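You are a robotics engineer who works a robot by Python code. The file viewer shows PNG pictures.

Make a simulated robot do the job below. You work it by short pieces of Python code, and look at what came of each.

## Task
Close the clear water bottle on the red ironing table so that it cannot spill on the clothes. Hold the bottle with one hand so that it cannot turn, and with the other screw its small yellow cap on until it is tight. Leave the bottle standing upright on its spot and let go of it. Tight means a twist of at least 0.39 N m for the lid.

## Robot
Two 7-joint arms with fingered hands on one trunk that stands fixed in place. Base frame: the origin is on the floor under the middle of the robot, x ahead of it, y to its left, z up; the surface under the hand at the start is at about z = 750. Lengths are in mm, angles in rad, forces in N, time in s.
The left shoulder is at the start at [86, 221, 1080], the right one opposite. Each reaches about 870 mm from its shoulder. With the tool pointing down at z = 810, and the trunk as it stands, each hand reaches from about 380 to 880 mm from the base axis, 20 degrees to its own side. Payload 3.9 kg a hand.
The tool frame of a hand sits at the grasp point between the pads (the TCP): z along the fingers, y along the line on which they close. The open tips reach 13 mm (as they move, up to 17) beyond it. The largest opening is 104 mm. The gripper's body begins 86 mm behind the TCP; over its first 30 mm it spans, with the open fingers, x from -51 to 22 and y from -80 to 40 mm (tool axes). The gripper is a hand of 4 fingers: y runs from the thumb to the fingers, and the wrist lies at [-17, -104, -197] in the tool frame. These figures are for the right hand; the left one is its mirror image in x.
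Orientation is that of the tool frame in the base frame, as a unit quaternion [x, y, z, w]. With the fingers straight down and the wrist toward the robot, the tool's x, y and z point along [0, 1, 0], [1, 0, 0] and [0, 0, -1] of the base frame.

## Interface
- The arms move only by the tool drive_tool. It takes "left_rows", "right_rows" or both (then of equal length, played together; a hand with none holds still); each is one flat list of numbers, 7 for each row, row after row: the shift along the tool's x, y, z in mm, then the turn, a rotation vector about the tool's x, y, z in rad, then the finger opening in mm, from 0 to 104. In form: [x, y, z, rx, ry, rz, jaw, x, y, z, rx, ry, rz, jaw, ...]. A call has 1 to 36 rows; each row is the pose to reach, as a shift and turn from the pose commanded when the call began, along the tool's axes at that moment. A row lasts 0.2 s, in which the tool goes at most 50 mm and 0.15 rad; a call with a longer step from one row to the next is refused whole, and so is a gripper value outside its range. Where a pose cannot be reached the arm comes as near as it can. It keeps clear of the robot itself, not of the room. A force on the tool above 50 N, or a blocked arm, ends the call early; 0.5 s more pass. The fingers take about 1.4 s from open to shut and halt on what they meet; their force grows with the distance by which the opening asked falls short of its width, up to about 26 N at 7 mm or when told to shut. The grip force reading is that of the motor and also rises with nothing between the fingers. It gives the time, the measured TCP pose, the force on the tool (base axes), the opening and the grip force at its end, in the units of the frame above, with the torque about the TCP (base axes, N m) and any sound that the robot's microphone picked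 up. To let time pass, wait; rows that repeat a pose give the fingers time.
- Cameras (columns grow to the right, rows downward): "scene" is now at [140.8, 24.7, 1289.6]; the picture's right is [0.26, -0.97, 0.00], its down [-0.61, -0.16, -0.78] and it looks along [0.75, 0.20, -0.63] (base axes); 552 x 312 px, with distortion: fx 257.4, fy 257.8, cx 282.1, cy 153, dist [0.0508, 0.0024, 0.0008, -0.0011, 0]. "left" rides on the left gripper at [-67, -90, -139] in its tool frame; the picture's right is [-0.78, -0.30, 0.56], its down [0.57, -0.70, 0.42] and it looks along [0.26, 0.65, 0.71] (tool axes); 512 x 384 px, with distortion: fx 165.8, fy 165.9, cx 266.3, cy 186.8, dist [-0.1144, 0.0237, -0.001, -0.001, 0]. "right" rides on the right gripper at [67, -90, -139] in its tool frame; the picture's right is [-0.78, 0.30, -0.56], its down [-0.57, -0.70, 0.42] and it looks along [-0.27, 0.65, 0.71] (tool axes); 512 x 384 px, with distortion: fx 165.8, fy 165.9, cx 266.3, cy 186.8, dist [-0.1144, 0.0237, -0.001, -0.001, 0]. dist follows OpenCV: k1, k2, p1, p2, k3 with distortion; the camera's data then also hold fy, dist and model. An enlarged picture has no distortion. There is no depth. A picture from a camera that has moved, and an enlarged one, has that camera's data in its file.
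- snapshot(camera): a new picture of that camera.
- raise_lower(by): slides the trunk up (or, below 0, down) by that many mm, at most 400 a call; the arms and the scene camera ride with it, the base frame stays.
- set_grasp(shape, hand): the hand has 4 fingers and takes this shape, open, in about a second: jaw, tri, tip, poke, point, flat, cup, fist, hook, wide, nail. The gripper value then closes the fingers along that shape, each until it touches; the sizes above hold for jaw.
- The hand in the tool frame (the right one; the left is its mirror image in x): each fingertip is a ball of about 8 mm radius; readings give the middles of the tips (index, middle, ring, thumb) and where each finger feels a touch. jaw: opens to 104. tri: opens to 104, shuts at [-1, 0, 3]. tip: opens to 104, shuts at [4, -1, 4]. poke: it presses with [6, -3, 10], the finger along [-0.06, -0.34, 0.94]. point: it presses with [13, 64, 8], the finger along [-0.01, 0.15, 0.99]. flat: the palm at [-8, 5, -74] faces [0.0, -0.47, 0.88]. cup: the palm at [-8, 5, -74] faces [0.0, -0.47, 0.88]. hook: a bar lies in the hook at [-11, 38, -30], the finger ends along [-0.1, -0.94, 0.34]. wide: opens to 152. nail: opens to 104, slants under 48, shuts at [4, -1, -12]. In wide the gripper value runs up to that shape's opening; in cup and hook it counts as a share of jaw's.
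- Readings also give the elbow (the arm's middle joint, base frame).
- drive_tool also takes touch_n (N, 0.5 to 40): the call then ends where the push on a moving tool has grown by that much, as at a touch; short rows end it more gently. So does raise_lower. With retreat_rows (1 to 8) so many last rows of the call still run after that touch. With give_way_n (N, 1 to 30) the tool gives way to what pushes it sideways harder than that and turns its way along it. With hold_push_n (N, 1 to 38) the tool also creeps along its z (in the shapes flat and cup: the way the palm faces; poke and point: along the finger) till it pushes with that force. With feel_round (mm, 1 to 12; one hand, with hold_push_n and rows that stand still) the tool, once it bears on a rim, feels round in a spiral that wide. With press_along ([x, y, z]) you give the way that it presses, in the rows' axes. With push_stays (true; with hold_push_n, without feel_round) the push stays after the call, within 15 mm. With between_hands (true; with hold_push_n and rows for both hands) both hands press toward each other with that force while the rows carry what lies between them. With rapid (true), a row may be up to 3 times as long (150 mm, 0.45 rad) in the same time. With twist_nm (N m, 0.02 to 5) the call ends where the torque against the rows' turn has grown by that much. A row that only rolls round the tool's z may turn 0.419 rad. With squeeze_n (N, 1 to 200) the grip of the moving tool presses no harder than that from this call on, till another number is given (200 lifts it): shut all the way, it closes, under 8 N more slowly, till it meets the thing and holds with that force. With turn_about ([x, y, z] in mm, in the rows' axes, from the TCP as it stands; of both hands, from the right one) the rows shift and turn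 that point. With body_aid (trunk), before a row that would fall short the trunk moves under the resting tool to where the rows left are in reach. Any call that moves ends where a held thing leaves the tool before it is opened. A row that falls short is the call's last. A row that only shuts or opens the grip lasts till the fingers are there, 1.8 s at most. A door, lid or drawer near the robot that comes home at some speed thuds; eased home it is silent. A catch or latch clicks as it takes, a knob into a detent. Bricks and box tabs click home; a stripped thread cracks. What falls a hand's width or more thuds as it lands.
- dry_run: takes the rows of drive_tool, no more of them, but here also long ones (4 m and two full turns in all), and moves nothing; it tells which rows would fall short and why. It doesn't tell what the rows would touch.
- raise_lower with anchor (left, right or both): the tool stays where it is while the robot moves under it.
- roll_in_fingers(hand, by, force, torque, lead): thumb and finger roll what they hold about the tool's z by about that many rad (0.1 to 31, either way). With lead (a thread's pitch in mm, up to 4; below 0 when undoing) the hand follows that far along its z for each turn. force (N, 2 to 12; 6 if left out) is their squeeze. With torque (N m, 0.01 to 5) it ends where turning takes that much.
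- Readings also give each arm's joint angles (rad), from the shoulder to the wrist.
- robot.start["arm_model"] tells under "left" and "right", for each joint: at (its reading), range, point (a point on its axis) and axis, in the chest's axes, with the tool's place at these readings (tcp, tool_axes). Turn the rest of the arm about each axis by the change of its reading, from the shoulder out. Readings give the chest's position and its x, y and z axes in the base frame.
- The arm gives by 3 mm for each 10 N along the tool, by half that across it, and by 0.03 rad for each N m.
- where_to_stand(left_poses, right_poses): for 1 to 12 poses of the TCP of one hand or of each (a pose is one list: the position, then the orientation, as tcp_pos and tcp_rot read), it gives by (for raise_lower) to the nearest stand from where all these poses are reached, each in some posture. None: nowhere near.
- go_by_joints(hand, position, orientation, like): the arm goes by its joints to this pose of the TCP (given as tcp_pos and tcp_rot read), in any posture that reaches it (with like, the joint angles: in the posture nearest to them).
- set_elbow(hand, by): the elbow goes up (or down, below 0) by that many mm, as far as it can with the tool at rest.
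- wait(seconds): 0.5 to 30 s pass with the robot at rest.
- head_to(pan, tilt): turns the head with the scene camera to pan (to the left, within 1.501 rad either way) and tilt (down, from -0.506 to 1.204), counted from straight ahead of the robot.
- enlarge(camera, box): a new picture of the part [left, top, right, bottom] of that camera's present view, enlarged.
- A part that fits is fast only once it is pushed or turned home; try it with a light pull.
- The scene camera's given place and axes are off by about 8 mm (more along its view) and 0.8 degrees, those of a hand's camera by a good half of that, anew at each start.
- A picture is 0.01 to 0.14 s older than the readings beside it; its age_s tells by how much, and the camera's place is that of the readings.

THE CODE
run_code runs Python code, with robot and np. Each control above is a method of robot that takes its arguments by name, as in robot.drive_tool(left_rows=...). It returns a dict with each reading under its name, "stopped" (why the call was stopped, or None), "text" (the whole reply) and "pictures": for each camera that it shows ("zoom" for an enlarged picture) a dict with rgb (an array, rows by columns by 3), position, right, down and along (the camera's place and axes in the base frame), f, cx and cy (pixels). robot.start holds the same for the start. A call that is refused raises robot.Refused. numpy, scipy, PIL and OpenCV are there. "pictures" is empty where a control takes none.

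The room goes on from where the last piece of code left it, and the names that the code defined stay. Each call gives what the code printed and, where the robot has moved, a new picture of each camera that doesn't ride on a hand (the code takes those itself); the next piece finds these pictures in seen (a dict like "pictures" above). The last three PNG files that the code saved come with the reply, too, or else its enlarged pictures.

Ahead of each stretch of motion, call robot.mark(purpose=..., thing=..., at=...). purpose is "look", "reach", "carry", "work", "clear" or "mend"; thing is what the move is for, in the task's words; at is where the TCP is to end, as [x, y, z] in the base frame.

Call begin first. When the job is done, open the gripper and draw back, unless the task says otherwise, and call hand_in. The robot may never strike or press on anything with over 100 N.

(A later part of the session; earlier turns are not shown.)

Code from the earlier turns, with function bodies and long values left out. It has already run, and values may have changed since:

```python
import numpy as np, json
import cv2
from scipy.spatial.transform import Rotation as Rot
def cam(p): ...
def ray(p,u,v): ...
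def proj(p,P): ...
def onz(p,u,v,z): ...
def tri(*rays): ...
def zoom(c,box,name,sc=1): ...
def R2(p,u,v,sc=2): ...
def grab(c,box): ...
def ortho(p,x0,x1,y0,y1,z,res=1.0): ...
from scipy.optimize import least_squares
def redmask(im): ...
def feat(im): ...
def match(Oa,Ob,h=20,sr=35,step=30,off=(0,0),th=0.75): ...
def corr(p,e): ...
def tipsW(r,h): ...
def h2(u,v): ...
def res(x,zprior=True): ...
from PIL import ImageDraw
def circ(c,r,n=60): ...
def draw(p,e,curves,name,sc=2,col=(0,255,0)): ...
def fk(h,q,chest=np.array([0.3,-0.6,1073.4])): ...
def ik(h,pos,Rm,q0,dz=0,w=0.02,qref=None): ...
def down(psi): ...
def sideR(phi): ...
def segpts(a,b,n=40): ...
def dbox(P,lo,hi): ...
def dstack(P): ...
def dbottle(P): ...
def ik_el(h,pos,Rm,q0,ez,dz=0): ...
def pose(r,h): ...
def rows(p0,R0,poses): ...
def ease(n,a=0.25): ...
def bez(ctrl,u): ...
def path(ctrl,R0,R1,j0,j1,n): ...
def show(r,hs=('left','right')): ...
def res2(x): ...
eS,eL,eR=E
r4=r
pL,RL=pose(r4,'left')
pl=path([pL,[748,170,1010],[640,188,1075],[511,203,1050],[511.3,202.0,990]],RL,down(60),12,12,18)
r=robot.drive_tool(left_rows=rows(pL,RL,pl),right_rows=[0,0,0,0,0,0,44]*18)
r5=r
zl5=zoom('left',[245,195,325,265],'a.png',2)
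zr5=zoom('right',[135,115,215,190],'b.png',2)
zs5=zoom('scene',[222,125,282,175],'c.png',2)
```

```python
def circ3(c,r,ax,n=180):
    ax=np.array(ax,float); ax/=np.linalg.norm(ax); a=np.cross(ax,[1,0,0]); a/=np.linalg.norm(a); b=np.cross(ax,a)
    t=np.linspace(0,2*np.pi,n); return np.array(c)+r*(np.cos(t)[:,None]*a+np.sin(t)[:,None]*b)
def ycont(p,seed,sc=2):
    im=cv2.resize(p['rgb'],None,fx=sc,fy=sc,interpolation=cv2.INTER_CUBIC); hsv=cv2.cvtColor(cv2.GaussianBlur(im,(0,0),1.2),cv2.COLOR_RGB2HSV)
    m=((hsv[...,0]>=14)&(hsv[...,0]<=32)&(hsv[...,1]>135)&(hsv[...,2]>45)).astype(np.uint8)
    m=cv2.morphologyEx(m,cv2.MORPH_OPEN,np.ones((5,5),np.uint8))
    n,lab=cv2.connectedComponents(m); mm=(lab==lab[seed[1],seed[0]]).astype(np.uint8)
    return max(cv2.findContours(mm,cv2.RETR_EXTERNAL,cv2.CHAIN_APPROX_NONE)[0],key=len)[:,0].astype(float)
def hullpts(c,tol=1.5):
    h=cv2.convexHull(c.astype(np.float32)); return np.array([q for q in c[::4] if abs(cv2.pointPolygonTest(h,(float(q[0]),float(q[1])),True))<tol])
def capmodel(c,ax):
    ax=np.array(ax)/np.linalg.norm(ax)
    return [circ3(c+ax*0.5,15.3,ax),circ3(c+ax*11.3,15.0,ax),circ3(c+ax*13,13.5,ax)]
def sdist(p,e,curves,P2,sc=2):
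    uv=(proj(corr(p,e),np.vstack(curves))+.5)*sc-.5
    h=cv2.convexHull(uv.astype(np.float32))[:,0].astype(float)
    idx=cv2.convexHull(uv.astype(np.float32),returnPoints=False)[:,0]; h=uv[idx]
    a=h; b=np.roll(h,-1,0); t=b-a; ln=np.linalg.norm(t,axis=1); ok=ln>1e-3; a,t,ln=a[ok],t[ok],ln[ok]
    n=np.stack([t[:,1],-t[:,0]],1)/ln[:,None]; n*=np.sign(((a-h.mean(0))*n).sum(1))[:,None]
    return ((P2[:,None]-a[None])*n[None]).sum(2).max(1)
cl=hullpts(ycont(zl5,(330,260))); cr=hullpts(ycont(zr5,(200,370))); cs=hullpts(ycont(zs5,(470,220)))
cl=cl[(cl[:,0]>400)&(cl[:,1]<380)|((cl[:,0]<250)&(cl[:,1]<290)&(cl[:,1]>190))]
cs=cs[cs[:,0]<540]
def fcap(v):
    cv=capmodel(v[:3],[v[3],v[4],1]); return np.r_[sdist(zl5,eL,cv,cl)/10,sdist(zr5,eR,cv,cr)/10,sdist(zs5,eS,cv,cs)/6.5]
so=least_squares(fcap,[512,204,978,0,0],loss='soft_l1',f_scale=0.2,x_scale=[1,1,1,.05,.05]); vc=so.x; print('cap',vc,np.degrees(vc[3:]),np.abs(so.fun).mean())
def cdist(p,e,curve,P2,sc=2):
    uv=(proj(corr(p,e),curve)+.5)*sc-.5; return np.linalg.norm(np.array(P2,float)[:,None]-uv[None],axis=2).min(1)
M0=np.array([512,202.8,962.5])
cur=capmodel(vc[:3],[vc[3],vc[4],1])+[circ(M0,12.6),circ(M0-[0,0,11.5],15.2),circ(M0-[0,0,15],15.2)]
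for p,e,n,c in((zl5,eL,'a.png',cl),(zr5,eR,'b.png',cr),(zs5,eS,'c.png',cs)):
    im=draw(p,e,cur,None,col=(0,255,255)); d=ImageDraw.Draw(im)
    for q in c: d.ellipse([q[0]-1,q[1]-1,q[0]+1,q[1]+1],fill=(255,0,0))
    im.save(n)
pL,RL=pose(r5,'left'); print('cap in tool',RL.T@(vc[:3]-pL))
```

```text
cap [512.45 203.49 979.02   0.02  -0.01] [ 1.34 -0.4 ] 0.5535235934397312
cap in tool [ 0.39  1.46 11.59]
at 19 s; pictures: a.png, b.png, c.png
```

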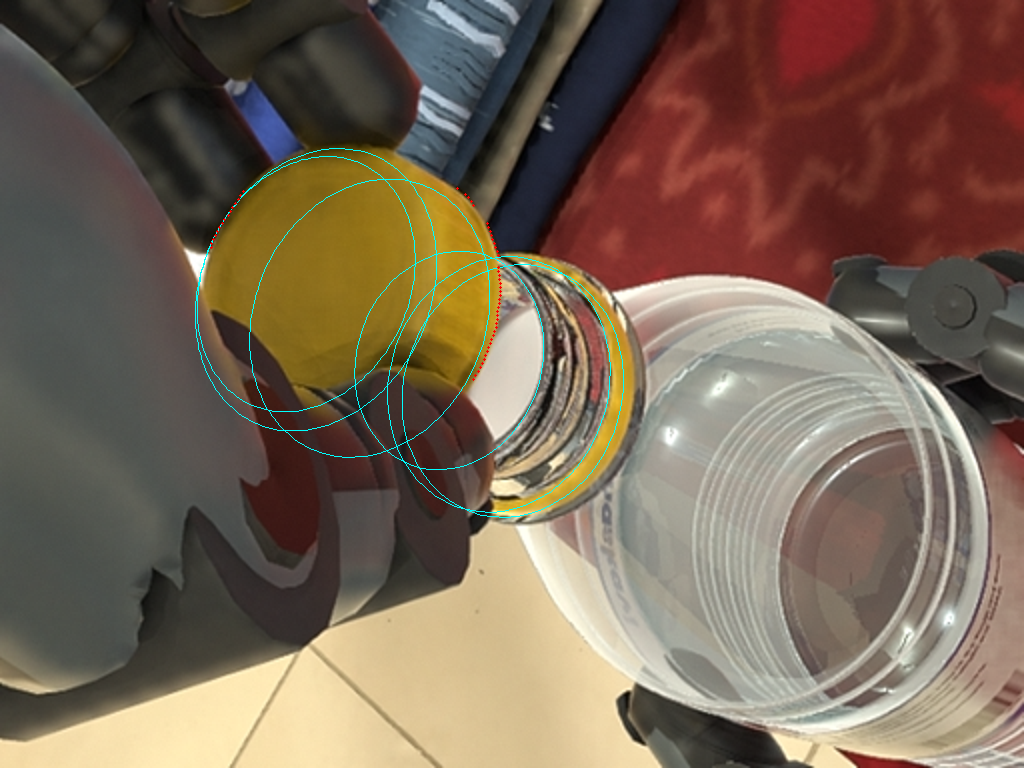

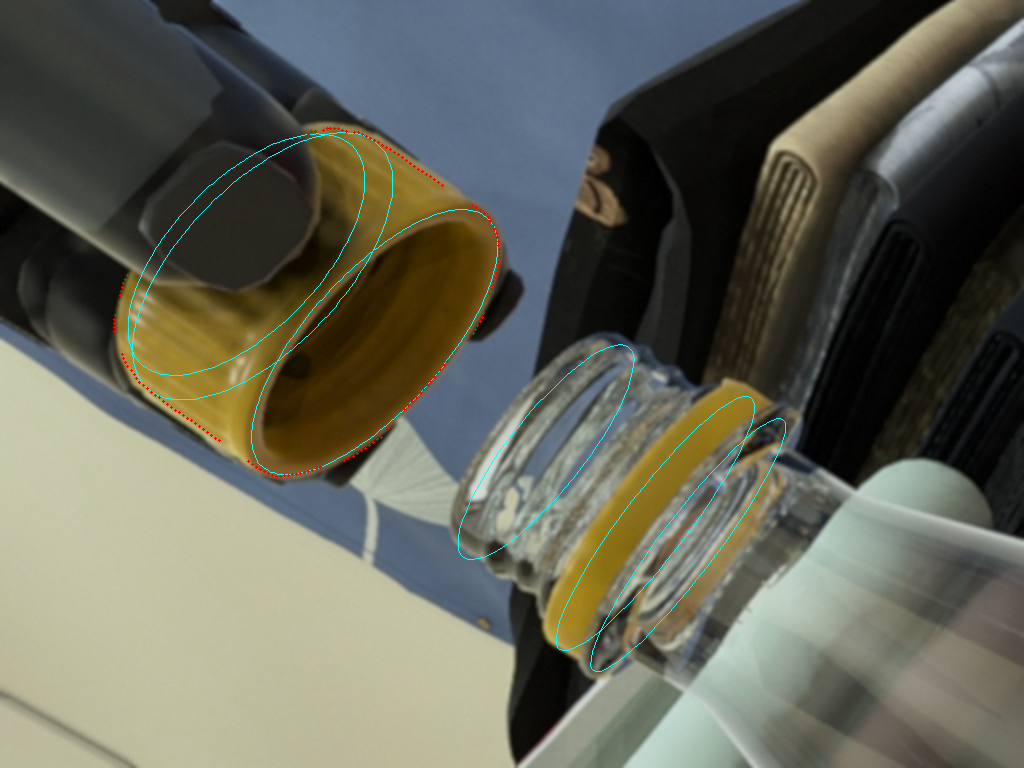

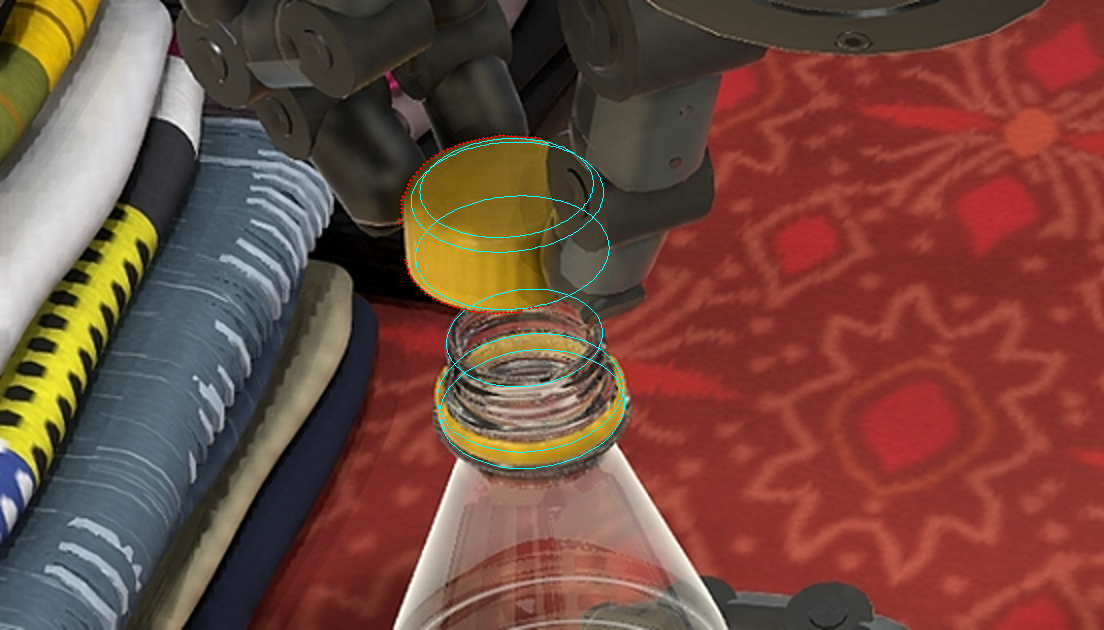

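```python
rl_=ycont(zl5,(622,400)); rr_=ycont(zr5,(640,490)); rs_=ycont(zs5,(520,450))
hl=hullpts(rl_); hl=hl[(hl[:,0]>545)]
hs=hullpts(rs_); hs=hs[hs[:,1]>385]
rr2=rr_[::5]; rr2=rr2[(rr2[:,1]>410)&(rr2[:,1]<620)]
def ringmodel(c,ax,r=15.3,h=3.3):
    ax=np.array(ax)/np.linalg.norm(ax); return [circ3(c,r,ax,720),circ3(c-ax*h,r,ax,720)]
def nearhalf(cv,p): 
    c=cv.mean(0); return cv[((cv-c)[:,:2]@(p['position']-c)[:2])>0]
def capm(c,ax,r,H):
    ax=np.array(ax)/np.linalg.norm(ax)
    return [circ3(c+ax*0.5,r+0.3,ax),circ3(c+ax*(H-1.7),r,ax),circ3(c+ax*H,r-1.5,ax)]
def fj(v):
    oL,oR,oS=v[10:12]*10,v[12:14]*10,v[14:16]*6.5
    cv=capm(v[:3],[v[3],v[4],1],v[16],v[17]); rg=ringmodel(v[5:8],[v[8],v[9],1],v[18],v[19])
    nh=np.vstack([nearhalf(c,zr5) for c in rg])
    return np.r_[sdist(zl5,eL,cv,cl+oL)/10,sdist(zr5,eR,cv,cr+oR)/10,sdist(zs5,eS,cv,cs+oS)/6.5,
      sdist(zl5,eL,rg,hl+oL)/10,sdist(zs5,eS,rg,hs+oS)/6.5,cdist(zr5,eR,nh,rr2+oR)/10,v[10:16]*0.3,v[8:10]*20,(v[16:]-[15,13,15.3,3.3])*1.0]
so=least_squares(fj,np.r_[vc,512,202.5,951.5,0,0,np.zeros(6),15,13,15.3,3.3],loss='soft_l1',f_scale=0.2,x_scale=np.r_[1,1,1,.05,.05,1,1,1,.05,.05,np.ones(10)]); vj=so.x
print('cap',vj[:3],np.degrees(vj[3:5]),'ring',vj[5:8],np.degrees(vj[8:10]),'off',vj[10:16],'dims',vj[16:],np.abs(so.fun).mean())
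print('cap in tool',RL.T@(vj[:3]-pL))
cur=capm(vj[:3],[vj[3],vj[4],1],vj[16],vj[17])+ringmodel(vj[5:8],[vj[8],vj[9],1],vj[18],vj[19])+[circ3(vj[5:8]+[0,0,11],12.6,[vj[8],vj[9],1])]
for p,e,n,c,o,k in((zl5,eL,'a.png',np.vstack([cl,hl]),vj[10:12],10),(zr5,eR,'b.png',np.vstack([cr,rr2]),vj[12:14],10),(zs5,eS,'c.png',np.vstack([cs,hs]),vj[14:16],6.5)):
    p2=dict(p); p2['cx']-=o[0]*k/2; p2['cy']-=o[1]*k/2
    im=draw(p2,e,cur,None,col=(0,255,255)); d=ImageDraw.Draw(im)
    for q in c: d.ellipse([q[0]-1,q[1]-1,q[0]+1,q[1]+1],fill=(255,0,0))
    im.save(n)
```

```text
cap [512.71 204.48 978.69] [1.91 0.22] ring [512.39 202.54 951.97] [-0.18 -0.68] off [-1.17 -0.06  0.52  0.68  0.33 -0.41] dims [15.25 13.81 14.99  3.68] 0.1303701950354046
cap in tool [ 0.65  2.44 11.92]
at 19 s; pictures: a.png, b.png, c.png
```

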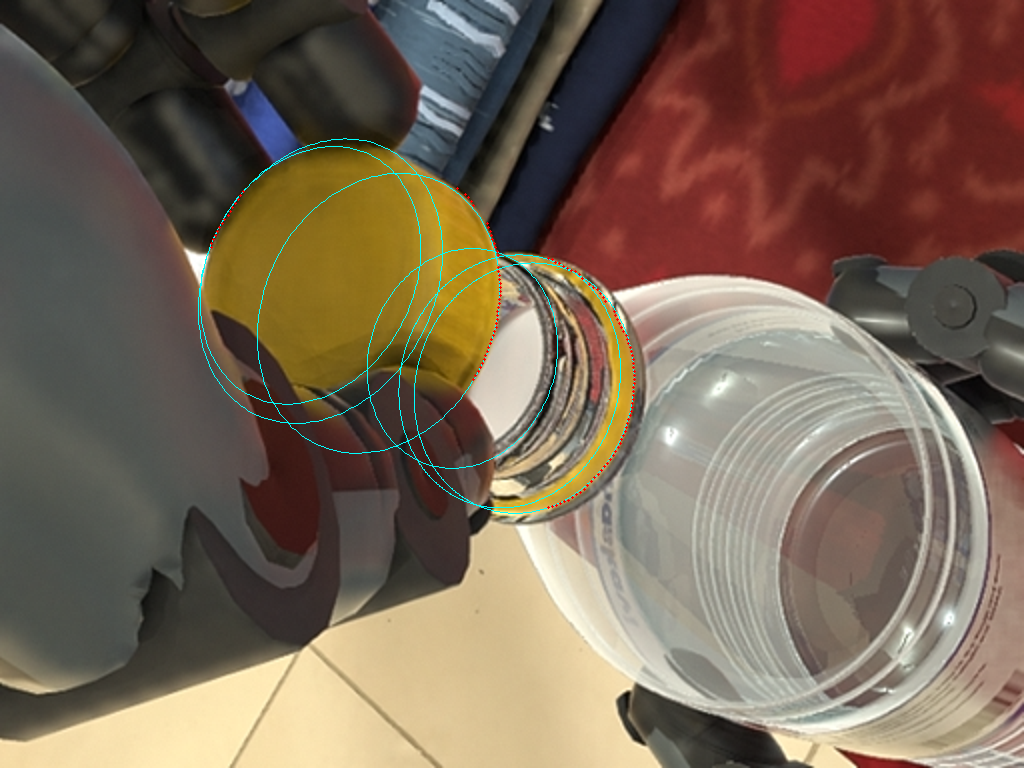

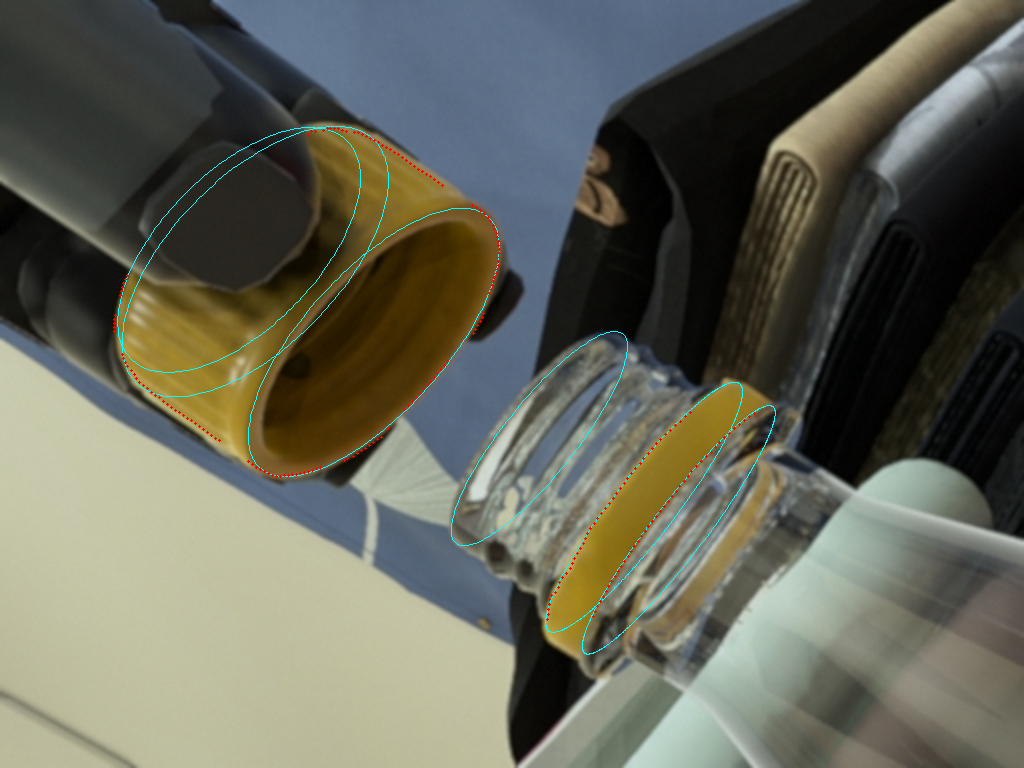

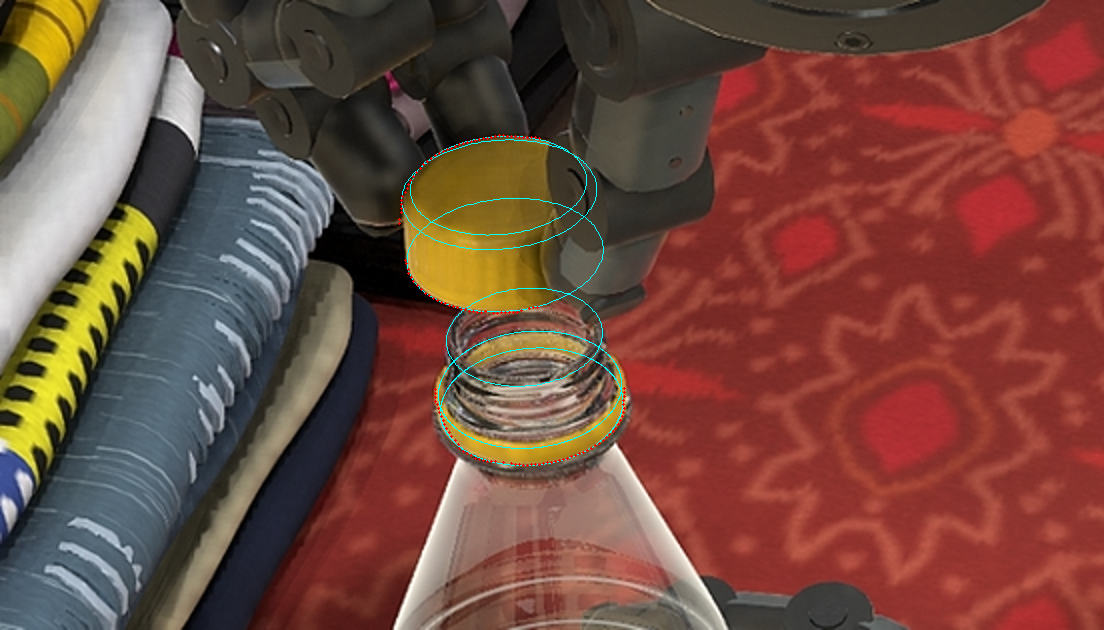

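```python
capT=RL.T@(vj[:3]-pL)
Rn=Rot.from_rotvec([0.005,-0.018,0]).as_matrix()@RL
tg=np.array([512.35,202.5])
seq=[]
for i,zz in enumerate((975.5,971,967,964.5,962.5,960.5,959,957.5,956,954.5,953,951.5)):
    u=min(1,(i+1)/3); Ri=Rot.from_rotvec(np.array([0.005,-0.018,0])*u).as_matrix()@RL
    c=np.r_[vj[:2]+(tg-vj[:2])*u,zz]; seq.append((c-Ri@capT,Ri,12))
robot.mark(purpose='carry',thing='small yellow cap',at=[512,200,968])
r=robot.drive_tool(left_rows=rows(pL,RL,seq),touch_n=3.0); show(r); r6=r
p6,R6=pose(r,'left'); print('cap bottom',p6+R6@capT)
zl6=zoom('left',[245,195,325,265],'a.png',2)
zr6=zoom('right',[135,115,215,190],'b.png',2)
zs6=zoom('scene',[222,125,282,175],'c.png',2)
```

```text
stopped: stopped in row 12 (left hand): the force on the tool changed by as much as was asked; the commanded pose now lies on the row's line, as far along as the tool got t 21.5
  left_tcp_pos [512.4, 200.1, 968.9]
  left_tcp_rot [0.258, 0.966, 0.003, 0.007]
  left_contact_force [-0.9, 0.5, 1.3]
  left_torque [0.0, 0.0, 0.02]
  left_opening 27.1
  left_grip_force 14.0
  left_shape tri
  left_fingertips [[-9.0, 19.7, 3.2], [10.8, 20.6, 2.9], [29.8, -5.3, -63.6], [0.1, -18.5, 2.1]]
  left_touch [[-5.5, 15.9, 2.4], [7.3, 17.5, 2.5], None, [0.5, -14.1, 1.6]]
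  left_joint angles [1.902, 1.302, -1.677, 2.286, 1.426, -1.749, 2.342]
  left_elbow [258.3, 413.8, 1220.5]
  right_tcp_pos [511.5, 202.4, 847.7]
  right_tcp_rot [0.502, 0.499, 0.501, -0.498]
  right_contact_force [-0.3, -0.2, 0.4]
  right_torque [-0.01, -0.07, -0.01]
  right_opening 53.7
  right_grip_force 19.5
  right_shape jaw
  right_fingertips [[9.2, 35.1, 4.9], [-11.1, 35.7, 3.5], [-33.1, 35.5, 0.5], [0.1, -34.5, 2.9]]
  right_touch [[9.6, 29.8, 4.9], [-11.0, 29.8, 4.5], [-32.2, 30.7, 0.9], [0.5, -30.2, 2.4]]
  right_joint angles [0.178, 0.07, -0.82, 1.731, 0.265, -0.223, 1.485]
  right_elbow [145.0, -220.4, 789.0]
  left joints allow a turn about the tool's z of [5.061, -1.396]
  trunk travel left (down, up) [-526.0, 414.0]
  chest position [0.3, -0.0, 1072.5]
  chest axes [[1.0, 0.0, 0.0], [0.0, 1.0, 0.0], [0.0, 0.0, 1.0]]
  head pan, tilt [0.265, 0.679]
  stopped in row 12 (left hand) the force on the tool changed by as much as was asked; the commanded pose now lies on the row's line, as far along as the tool got
cap bottom [513.23 202.57 957.  ]
a.png (384, 512, 3) 5.24 times; it has an f, cx and cy of its own 868.0 152.5 -43.4
b.png (384, 512, 3) 4.69 times; it has an f, cx and cy of its own 777.2 713.8 367.3
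c.png (315, 552, 3) 6.30 times; it has an f, cx and cy of its own 1622.0 464.8 176.2
at 22 s; pictures: scene, a.png, b.png, c.png
```

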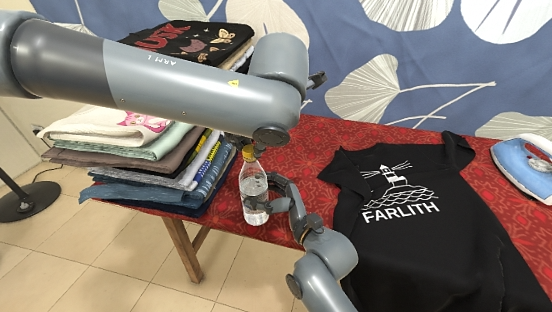

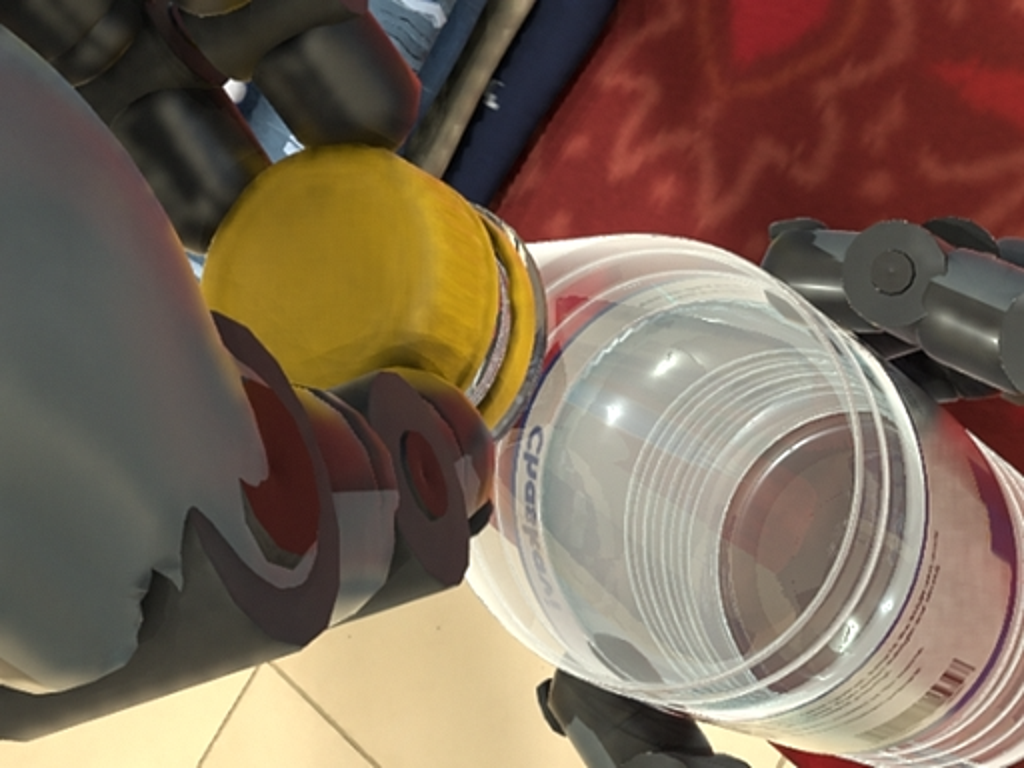

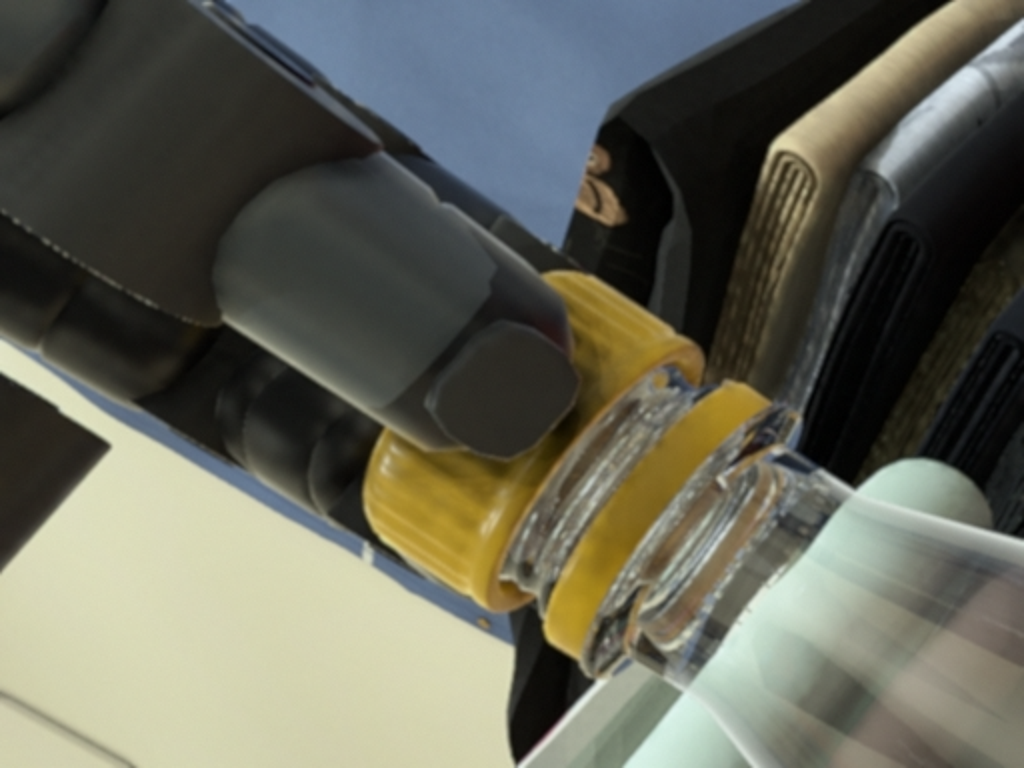

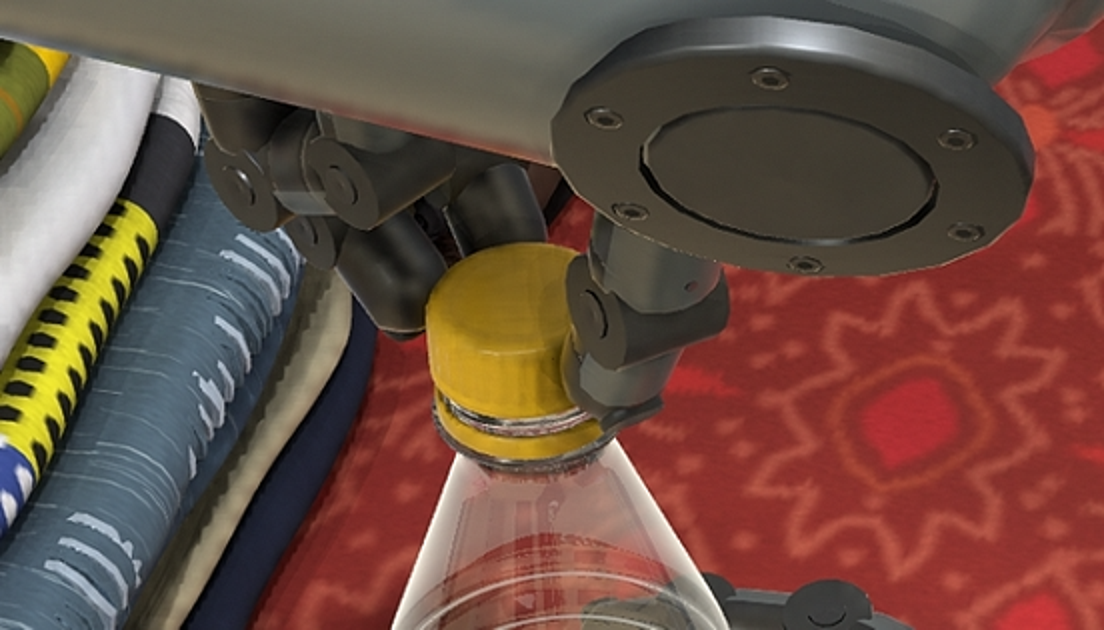

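```python
def turnrows(R0,ang,n,jaw,axis=np.array([0.0015,0.006,-1.]),a=0.1):
    ax=R0.T@(axis/np.linalg.norm(axis)); out=[]
    for u in ease(n,a): out+=[0,0,0]+list(ax*ang*u)+[jaw]
    return [float(v) for v in out]
rw=turnrows(R6,4.1,32,12); print(np.abs(np.diff(np.array(rw).reshape(-1,7)[:,5])).max())
about=[0.7,2.3,6.0]
robot.mark(purpose='work',thing='small yellow cap',at=[512,204,967])
r=robot.drive_tool(left_rows=rw,turn_about=about,hold_push_n=4,twist_nm=0.3); show(r); r7=r
p7,R7=pose(r,'left'); print('cap bottom',p7+R7@capT,'yaw',np.degrees(np.arctan2(R7[1,1],R7[0,1])))
zl7=zoom('left',[245,195,325,265],'a.png',2)
zr7=zoom('right',[135,115,215,190],'b.png',2)
zs7=zoom('scene',[222,125,282,175],'c.png',2)
```

```text
0.1408213912528109
stopped: None t 28.4
  left_tcp_pos [513.4, 204.2, 964.2]
  left_tcp_rot [0.737, -0.675, -0.007, -0.004]
  left_contact_force [-0.7, 0.9, 3.2]
  left_torque [-0.03, 0.1, 0.03]
  left_opening 27.3
  left_grip_force 14.2
  left_shape tri
  left_fingertips [[-9.0, 19.7, 3.2], [10.8, 20.6, 2.9], [29.4, -4.2, -64.5], [0.1, -18.5, 2.1]]
  left_touch [[-5.9, 15.6, 3.4], [9.4, 16.0, 2.6], None, [0.6, -13.1, 1.8]]
  left_joint angles [1.623, 1.045, -1.335, 1.492, 2.344, -2.033, -2.115]
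  left_elbow [319.6, 376.9, 1162.0]
  right_tcp_pos [511.4, 202.2, 847.3]
  right_tcp_rot [0.501, 0.499, 0.501, -0.499]
  right_contact_force [0.9, -1.2, -0.1]
  right_torque [0.02, -0.04, -0.02]
  right_opening 53.4
  right_grip_force 19.9
  right_shape jaw
  right_fingertips [[9.2, 35.1, 4.9], [-11.2, 35.8, 2.8], [-33.1, 35.5, 0.5], [0.1, -34.5, 2.9]]
  right_touch [[9.9, 29.7, 4.0], [-11.2, 29.7, 4.5], [-33.3, 30.1, 1.2], [0.6, -29.5, 4.2]]
  right_joint angles [0.176, 0.068, -0.82, 1.733, 0.264, -0.223, 1.485]
  right_elbow [140.7, -219.6, 789.0]
  left joints allow a turn about the tool's z of [0.873, -5.411]
  trunk travel left (down, up) [-526.0, 414.0]
  chest position [0.1, -0.0, 1072.6]
  chest axes [[1.0, 0.0, 0.0003], [0.0, 1.0, 0.0], [-0.0003, 0.0, 1.0]]
  head pan, tilt [0.265, 0.679]
cap bottom [510.97 203.52 952.28] yaw -174.96998519546102
a.png (384, 512, 3) 5.24 times; it has an f, cx and cy of its own 868.0 152.5 -43.4
b.png (384, 512, 3) 4.69 times; it has an f, cx and cy of its own 777.2 713.8 367.3
c.png (315, 552, 3) 6.30 times; it has an f, cx and cy of its own 1622.0 464.8 176.2
at 28 s; pictures: scene, a.png, b.png, c.png
```

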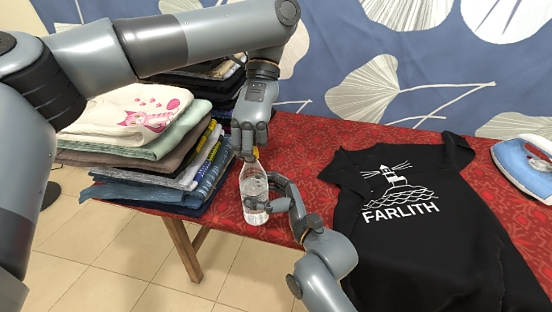

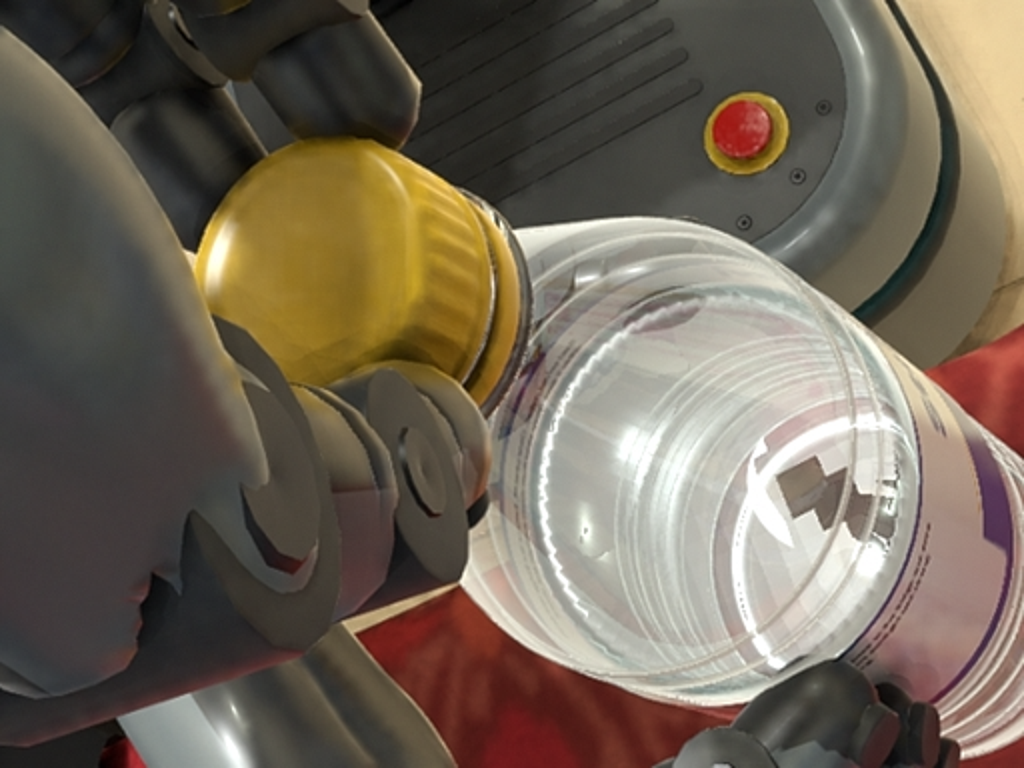

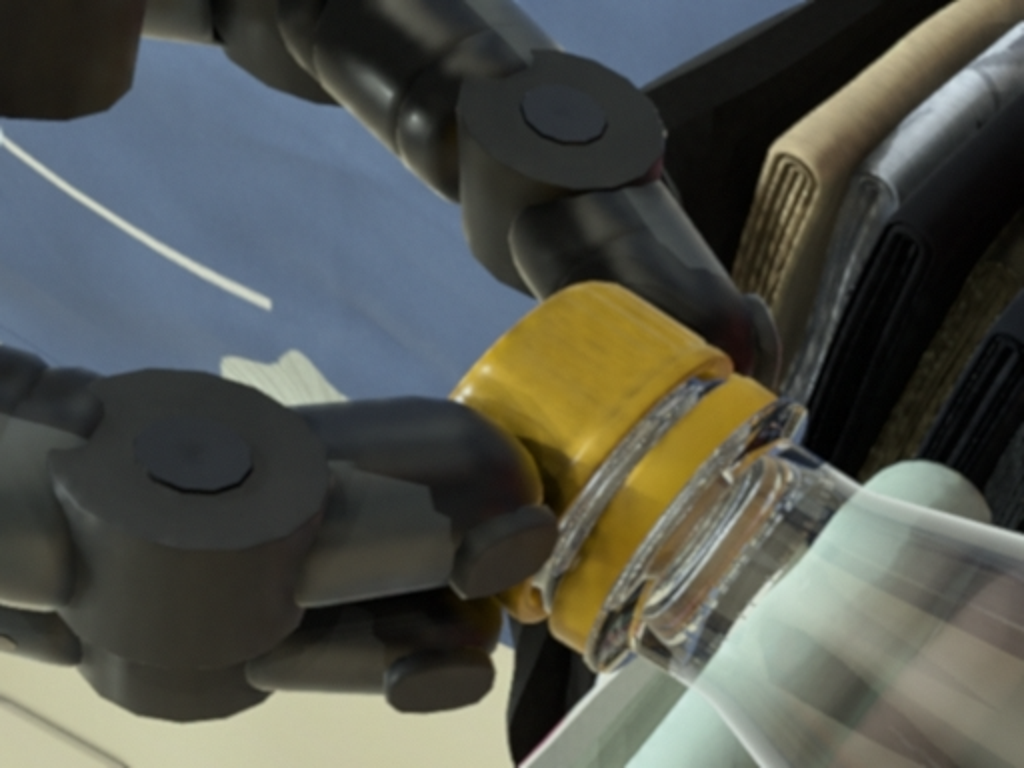

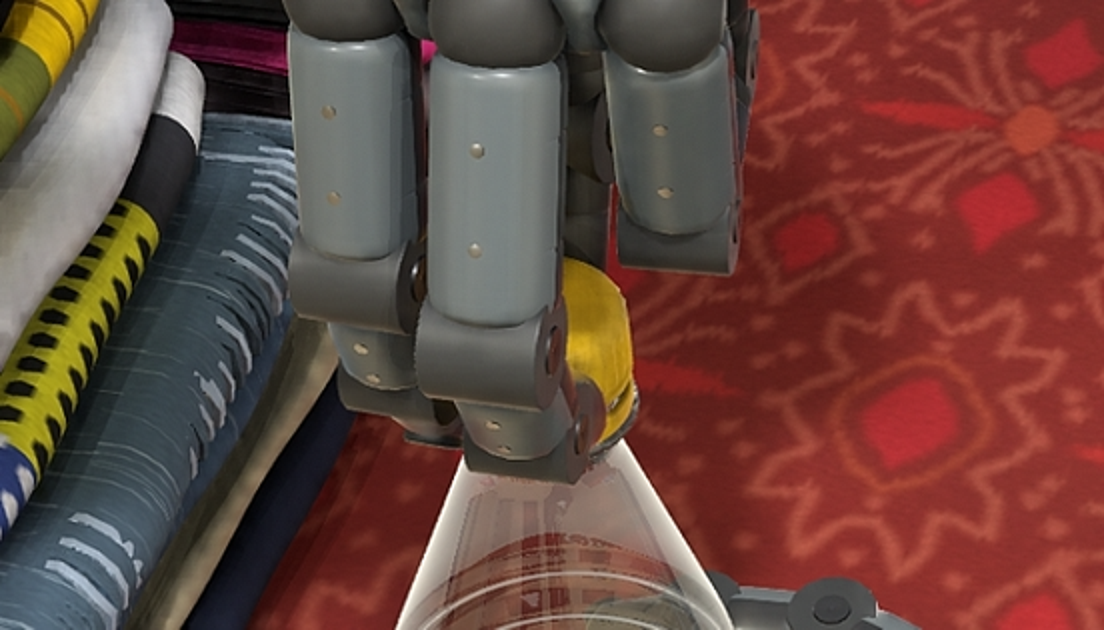

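```python
def rows_un(p0,R0,poses):
    a=np.array(rows(p0,R0,poses)).reshape(-1,7); prev=np.zeros(3)
    for i in range(len(a)):
        v=a[i,3:6]; n=np.linalg.norm(v)
        if n>1e-6:
            alt=v*(1-2*np.pi/n)
            if np.linalg.norm(alt-prev)<np.linalg.norm(v-prev): a[i,3:6]=alt
        prev=a[i,3:6].copy()
    return [float(v) for v in a.ravel()]
ax0=np.array([0.7,2.3,6.0])
c7=p7+R7@ax0; c8=np.array([512.6,202.6,965.8-6+1.0])
tilt=Rot.from_matrix(down(-175).T@R7).as_rotvec()
seq=[(p7+[0,0,0.5],R7,38),(p7+[0,0,1.0],R7,48)]
n=31
for i,u in enumerate(ease(n,0.08)):
    Ri=down(-175+235*u)@Rot.from_rotvec(tilt*(1-u)).as_matrix()
    c=c7+[0,0,1.0]+(c8-c7-[0,0,1.0])*u
    seq.append((c-Ri@ax0,Ri,48 if i<n-3 else 42))
rw=rows_un(p7,R7,seq); print(np.linalg.norm(np.diff(np.array(rw).reshape(-1,7)[:,3:6],axis=0),axis=1).max())
d=robot.dry_run(left_rows=rw); print(d['text'])
robot.mark(purpose='reach',thing='small yellow cap',at=[512,200,966])
r=robot.drive_tool(left_rows=rw); show(r); r8=r
p8,R8=pose(r,'left'); print('axis pt',p8+R8@ax0,'yaw',np.degrees(np.arctan2(R8[1,1],R8[0,1])))
zl8=zoom('left',[245,195,325,265],'a.png',2)
zr8=zoom('right',[135,115,215,190],'b.png',2)
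zs8=zoom('scene',[222,125,282,175],'c.png',2)
```

```text
0.142606624416558
every row is in reach
left fingertips at the last pose, as now bent (base frame): [[531.0, 212.0, 963.0], [514.0, 223.0, 963.0], [485.0, 211.0, 1031.0], [504.0, 183.0, 964.0]]
stopped: None t 36.7
  left_tcp_pos [513.3, 200.4, 967.7]
  left_tcp_rot [0.26, 0.966, 0.004, 0.001]
  left_contact_force [-0.3, -0.1, -0.1]
  left_torque [0.03, 0.01, -0.03]
  left_opening 41.9
  left_grip_force 0.1
  left_shape tri
  left_fingertips [[-9.1, 28.5, 4.9], [11.6, 28.2, 4.2], [29.8, -7.3, -54.0], [-0.3, -30.2, 1.9]]
  left_joint angles [1.876, 1.292, -1.656, 2.276, 1.421, -1.759, 2.334]
  left_elbow [262.4, 414.8, 1216.0]
  right_tcp_pos [510.8, 203.8, 848.1]
  right_tcp_rot [0.502, 0.498, 0.501, -0.499]
  right_contact_force [-0.9, 1.5, 0.1]
  right_torque [0.05, -0.04, 0.01]
  right_opening 53.3
  right_grip_force 20.0
  right_shape jaw
  right_fingertips [[9.2, 35.1, 4.9], [-10.4, 35.9, 4.6], [-33.1, 35.5, 0.5], [0.1, -34.5, 2.9]]
  right_touch [[10.3, 31.0, 3.8], [-11.0, 30.0, 3.2], [-33.7, 30.0, 0.4], [0.4, -30.6, 2.9]]
  right_joint angles [0.178, 0.068, -0.82, 1.733, 0.265, -0.223, 1.485]
  right_elbow [139.7, -218.6, 794.2]
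  left joints allow a turn about the tool's z of [5.061, -1.396]
  trunk travel left (down, up) [-526.0, 414.0]
  chest position [0.3, 0.2, 1072.5]
  chest axes [[1.0, 0.0, 0.0], [0.0, 1.0, -0.0002], [0.0, 0.0002, 1.0]]
  head pan, tilt [0.265, 0.679]
axis pt [513.87 202.78 961.72] yaw 59.87149719439532
a.png (384, 512, 3) 5.24 times; it has an f, cx and cy of its own 868.0 152.5 -43.4
b.png (384, 512, 3) 4.69 times; it has an f, cx and cy of its own 777.2 713.8 367.3
c.png (315, 552, 3) 6.30 times; it has an f, cx and cy of its own 1622.0 464.8 176.2
at 37 s; pictures: scene, a.png, b.png, c.png
```

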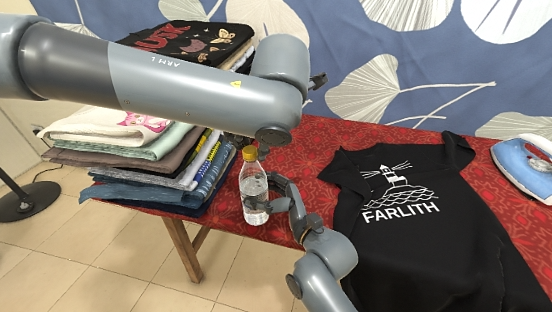

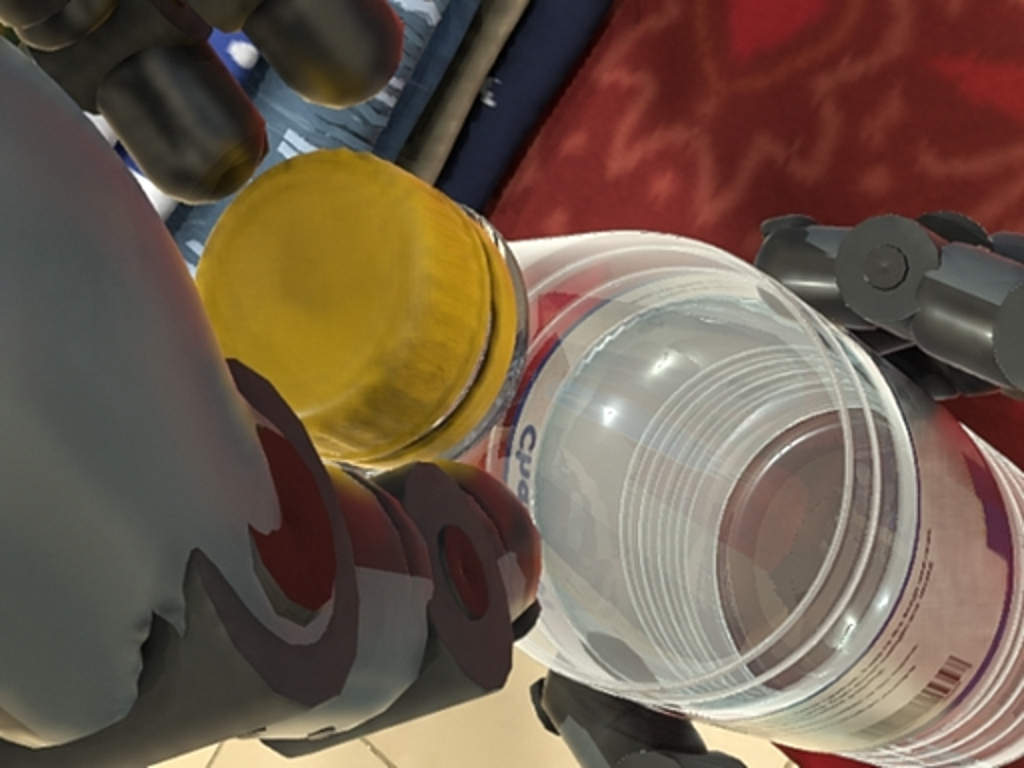

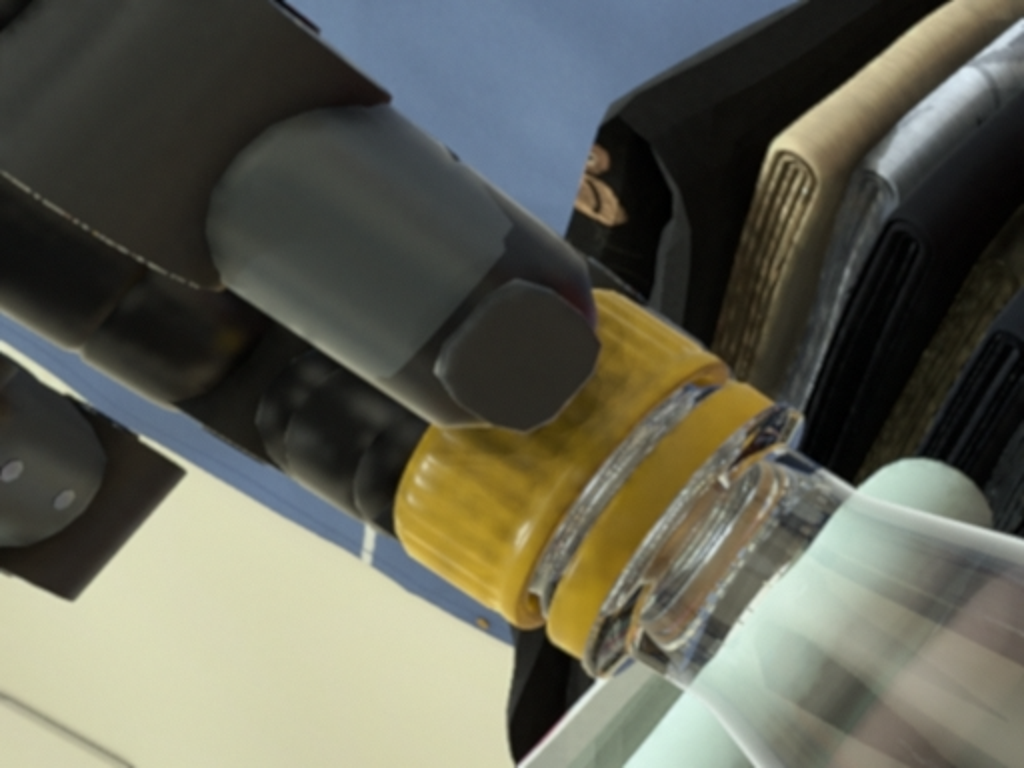

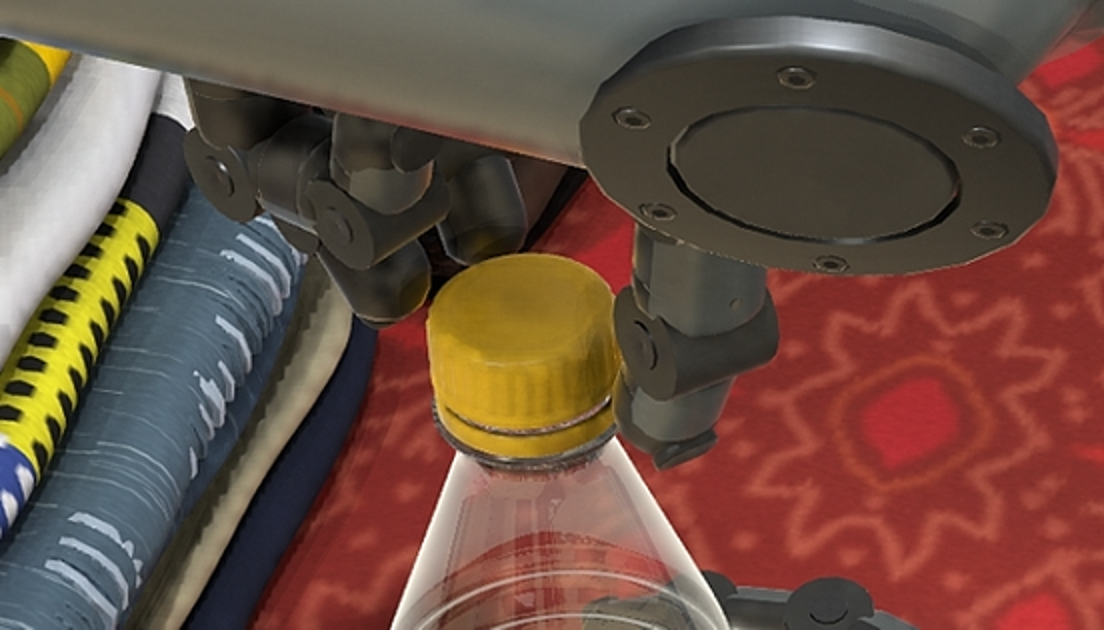

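```python
sh=R8.T@np.array([-1.0,0,-2.4]); rw=[]
for u,j in ((0.7,36),(1,29),(1,22),(1,10),(1,10)): rw+=list(sh*u)+[0,0,0,j]
r=robot.drive_tool(left_rows=[float(v) for v in rw],squeeze_n=26); show(r,('left',)); r9=r
p9,R9=pose(r,'left')
if all(t is not None for t in [r['left_touch'][i] for i in (0,1,3)]) and np.linalg.norm(r['left_contact_force'][:2])<6:
    robot.mark(purpose='work',thing='small yellow cap',at=[513,204,963])
    r=robot.drive_tool(left_rows=turnrows(R9,4.1,36,10,a=0.06),turn_about=about,hold_push_n=3,twist_nm=0.18); show(r); r10=r
    p10,R10=pose(r,'left'); print('axis pt',p10+R10@ax0,'yaw',np.degrees(np.arctan2(R10[1,1],R10[0,1])))
zl10=zoom('left',[245,195,325,265],'a.png',2)
zr10=zoom('right',[135,115,215,190],'b.png',2)
zs10=zoom('scene',[200,135,310,232],'c.png',2)
```

```text
stopped: None t 38.6
  left_tcp_pos [511.7, 199.9, 964.3]
  left_tcp_rot [0.261, 0.965, 0.005, 0.002]
  left_contact_force [0.9, -0.1, 0.3]
  left_mean force [0.85, -0.08, 0.09]
  left_torque [0.01, -0.03, 0.0]
  left_opening 24.3
  left_grip_force 25.8
  left_shape tri
  left_fingertips [[-7.5, 19.3, 2.4], [11.2, 20.5, 3.4], [29.5, -7.3, -62.6], [0.2, -18.1, 2.6]]
  left_touch [[-4.9, 16.2, 2.6], [9.3, 16.8, 3.3], None, [0.5, -12.9, 2.0]]
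  left_joint angles [1.871, 1.292, -1.66, 2.279, 1.414, -1.758, 2.335]
  left_elbow [265.3, 418.9, 1212.4]
  left joints allow a turn about the tool's z of [5.061, -1.396]
  trunk travel left (down, up) [-526.0, 414.0]
  chest position [0.5, 0.2, 1072.5]
  chest axes [[1.0, 0.0, -0.0002], [0.0, 1.0, -0.0001], [0.0002, 0.0001, 1.0]]
  head pan, tilt [0.265, 0.679]
stopped: stopped in row 7 (left hand): the torque grew by the amount asked; the commanded pose is now the measured one t 40.5
  left_tcp_pos [512.1, 199.1, 963.9]
  left_tcp_rot [0.495, 0.869, 0.007, 0.001]
  left_contact_force [1.3, -0.8, 0.4]
  left_torque [0.03, -0.04, 0.19]
  left_opening 22.1
  left_grip_force 26.3
  left_shape tri
  left_fingertips [[-8.4, 19.3, 3.6], [10.6, 19.4, 4.4], [29.4, -4.8, -63.9], [-2.0, -17.6, 2.3]]
  left_touch [[-5.7, 15.2, 3.8], [9.6, 15.9, 3.1], None, [-0.9, -13.4, 1.5]]
  left_joint angles [1.798, 1.494, -1.637, 2.426, 1.19, -1.487, 1.866]
  left_elbow [217.6, 454.2, 1199.6]
  right_tcp_pos [511.1, 203.3, 848.0]
  right_tcp_rot [0.503, 0.497, 0.503, -0.496]
  right_contact_force [-1.2, -0.1, 0.9]
  right_torque [0.0, -0.07, -0.14]
  right_opening 53.4
  right_grip_force 19.6
  right_shape jaw
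  right_fingertips [[9.2, 35.1, 4.9], [-10.4, 35.9, 4.6], [-33.1, 35.5, 0.5], [0.1, -34.5, 2.9]]
  right_touch [[11.0, 30.6, 4.4], [-10.8, 30.0, 3.6], [-33.0, 30.3, 0.5], [0.1, -29.4, 2.9]]
  right_joint angles [0.166, 0.056, -0.815, 1.731, 0.25, -0.225, 1.48]
  right_elbow [141.6, -215.6, 788.9]
  left joints allow a turn about the tool's z of [4.538, -1.92]
  trunk travel left (down, up) [-525.0, 415.0]
  chest position [0.5, -0.4, 1072.5]
  chest axes [[1.0, 0.0, -0.0002], [0.0, 1.0, 0.0004], [0.0002, -0.0004, 1.0]]
  head pan, tilt [0.265, 0.679]
  stopped in row 7 (left hand) the torque grew by the amount asked; the commanded pose is now the measured one
axis pt [513.77 200.94 957.93] yaw 30.664613421025923
a.png (384, 512, 3) 5.24 times; it has an f, cx and cy of its own 868.0 152.5 -43.4
b.png (384, 512, 3) 4.69 times; it has an f, cx and cy of its own 777.2 713.8 367.3
c.png (315, 552, 3) 3.26 times; it has an f, cx and cy of its own 839.4 363.4 58.6
at 40 s; pictures: scene, a.png, b.png, c.png
```

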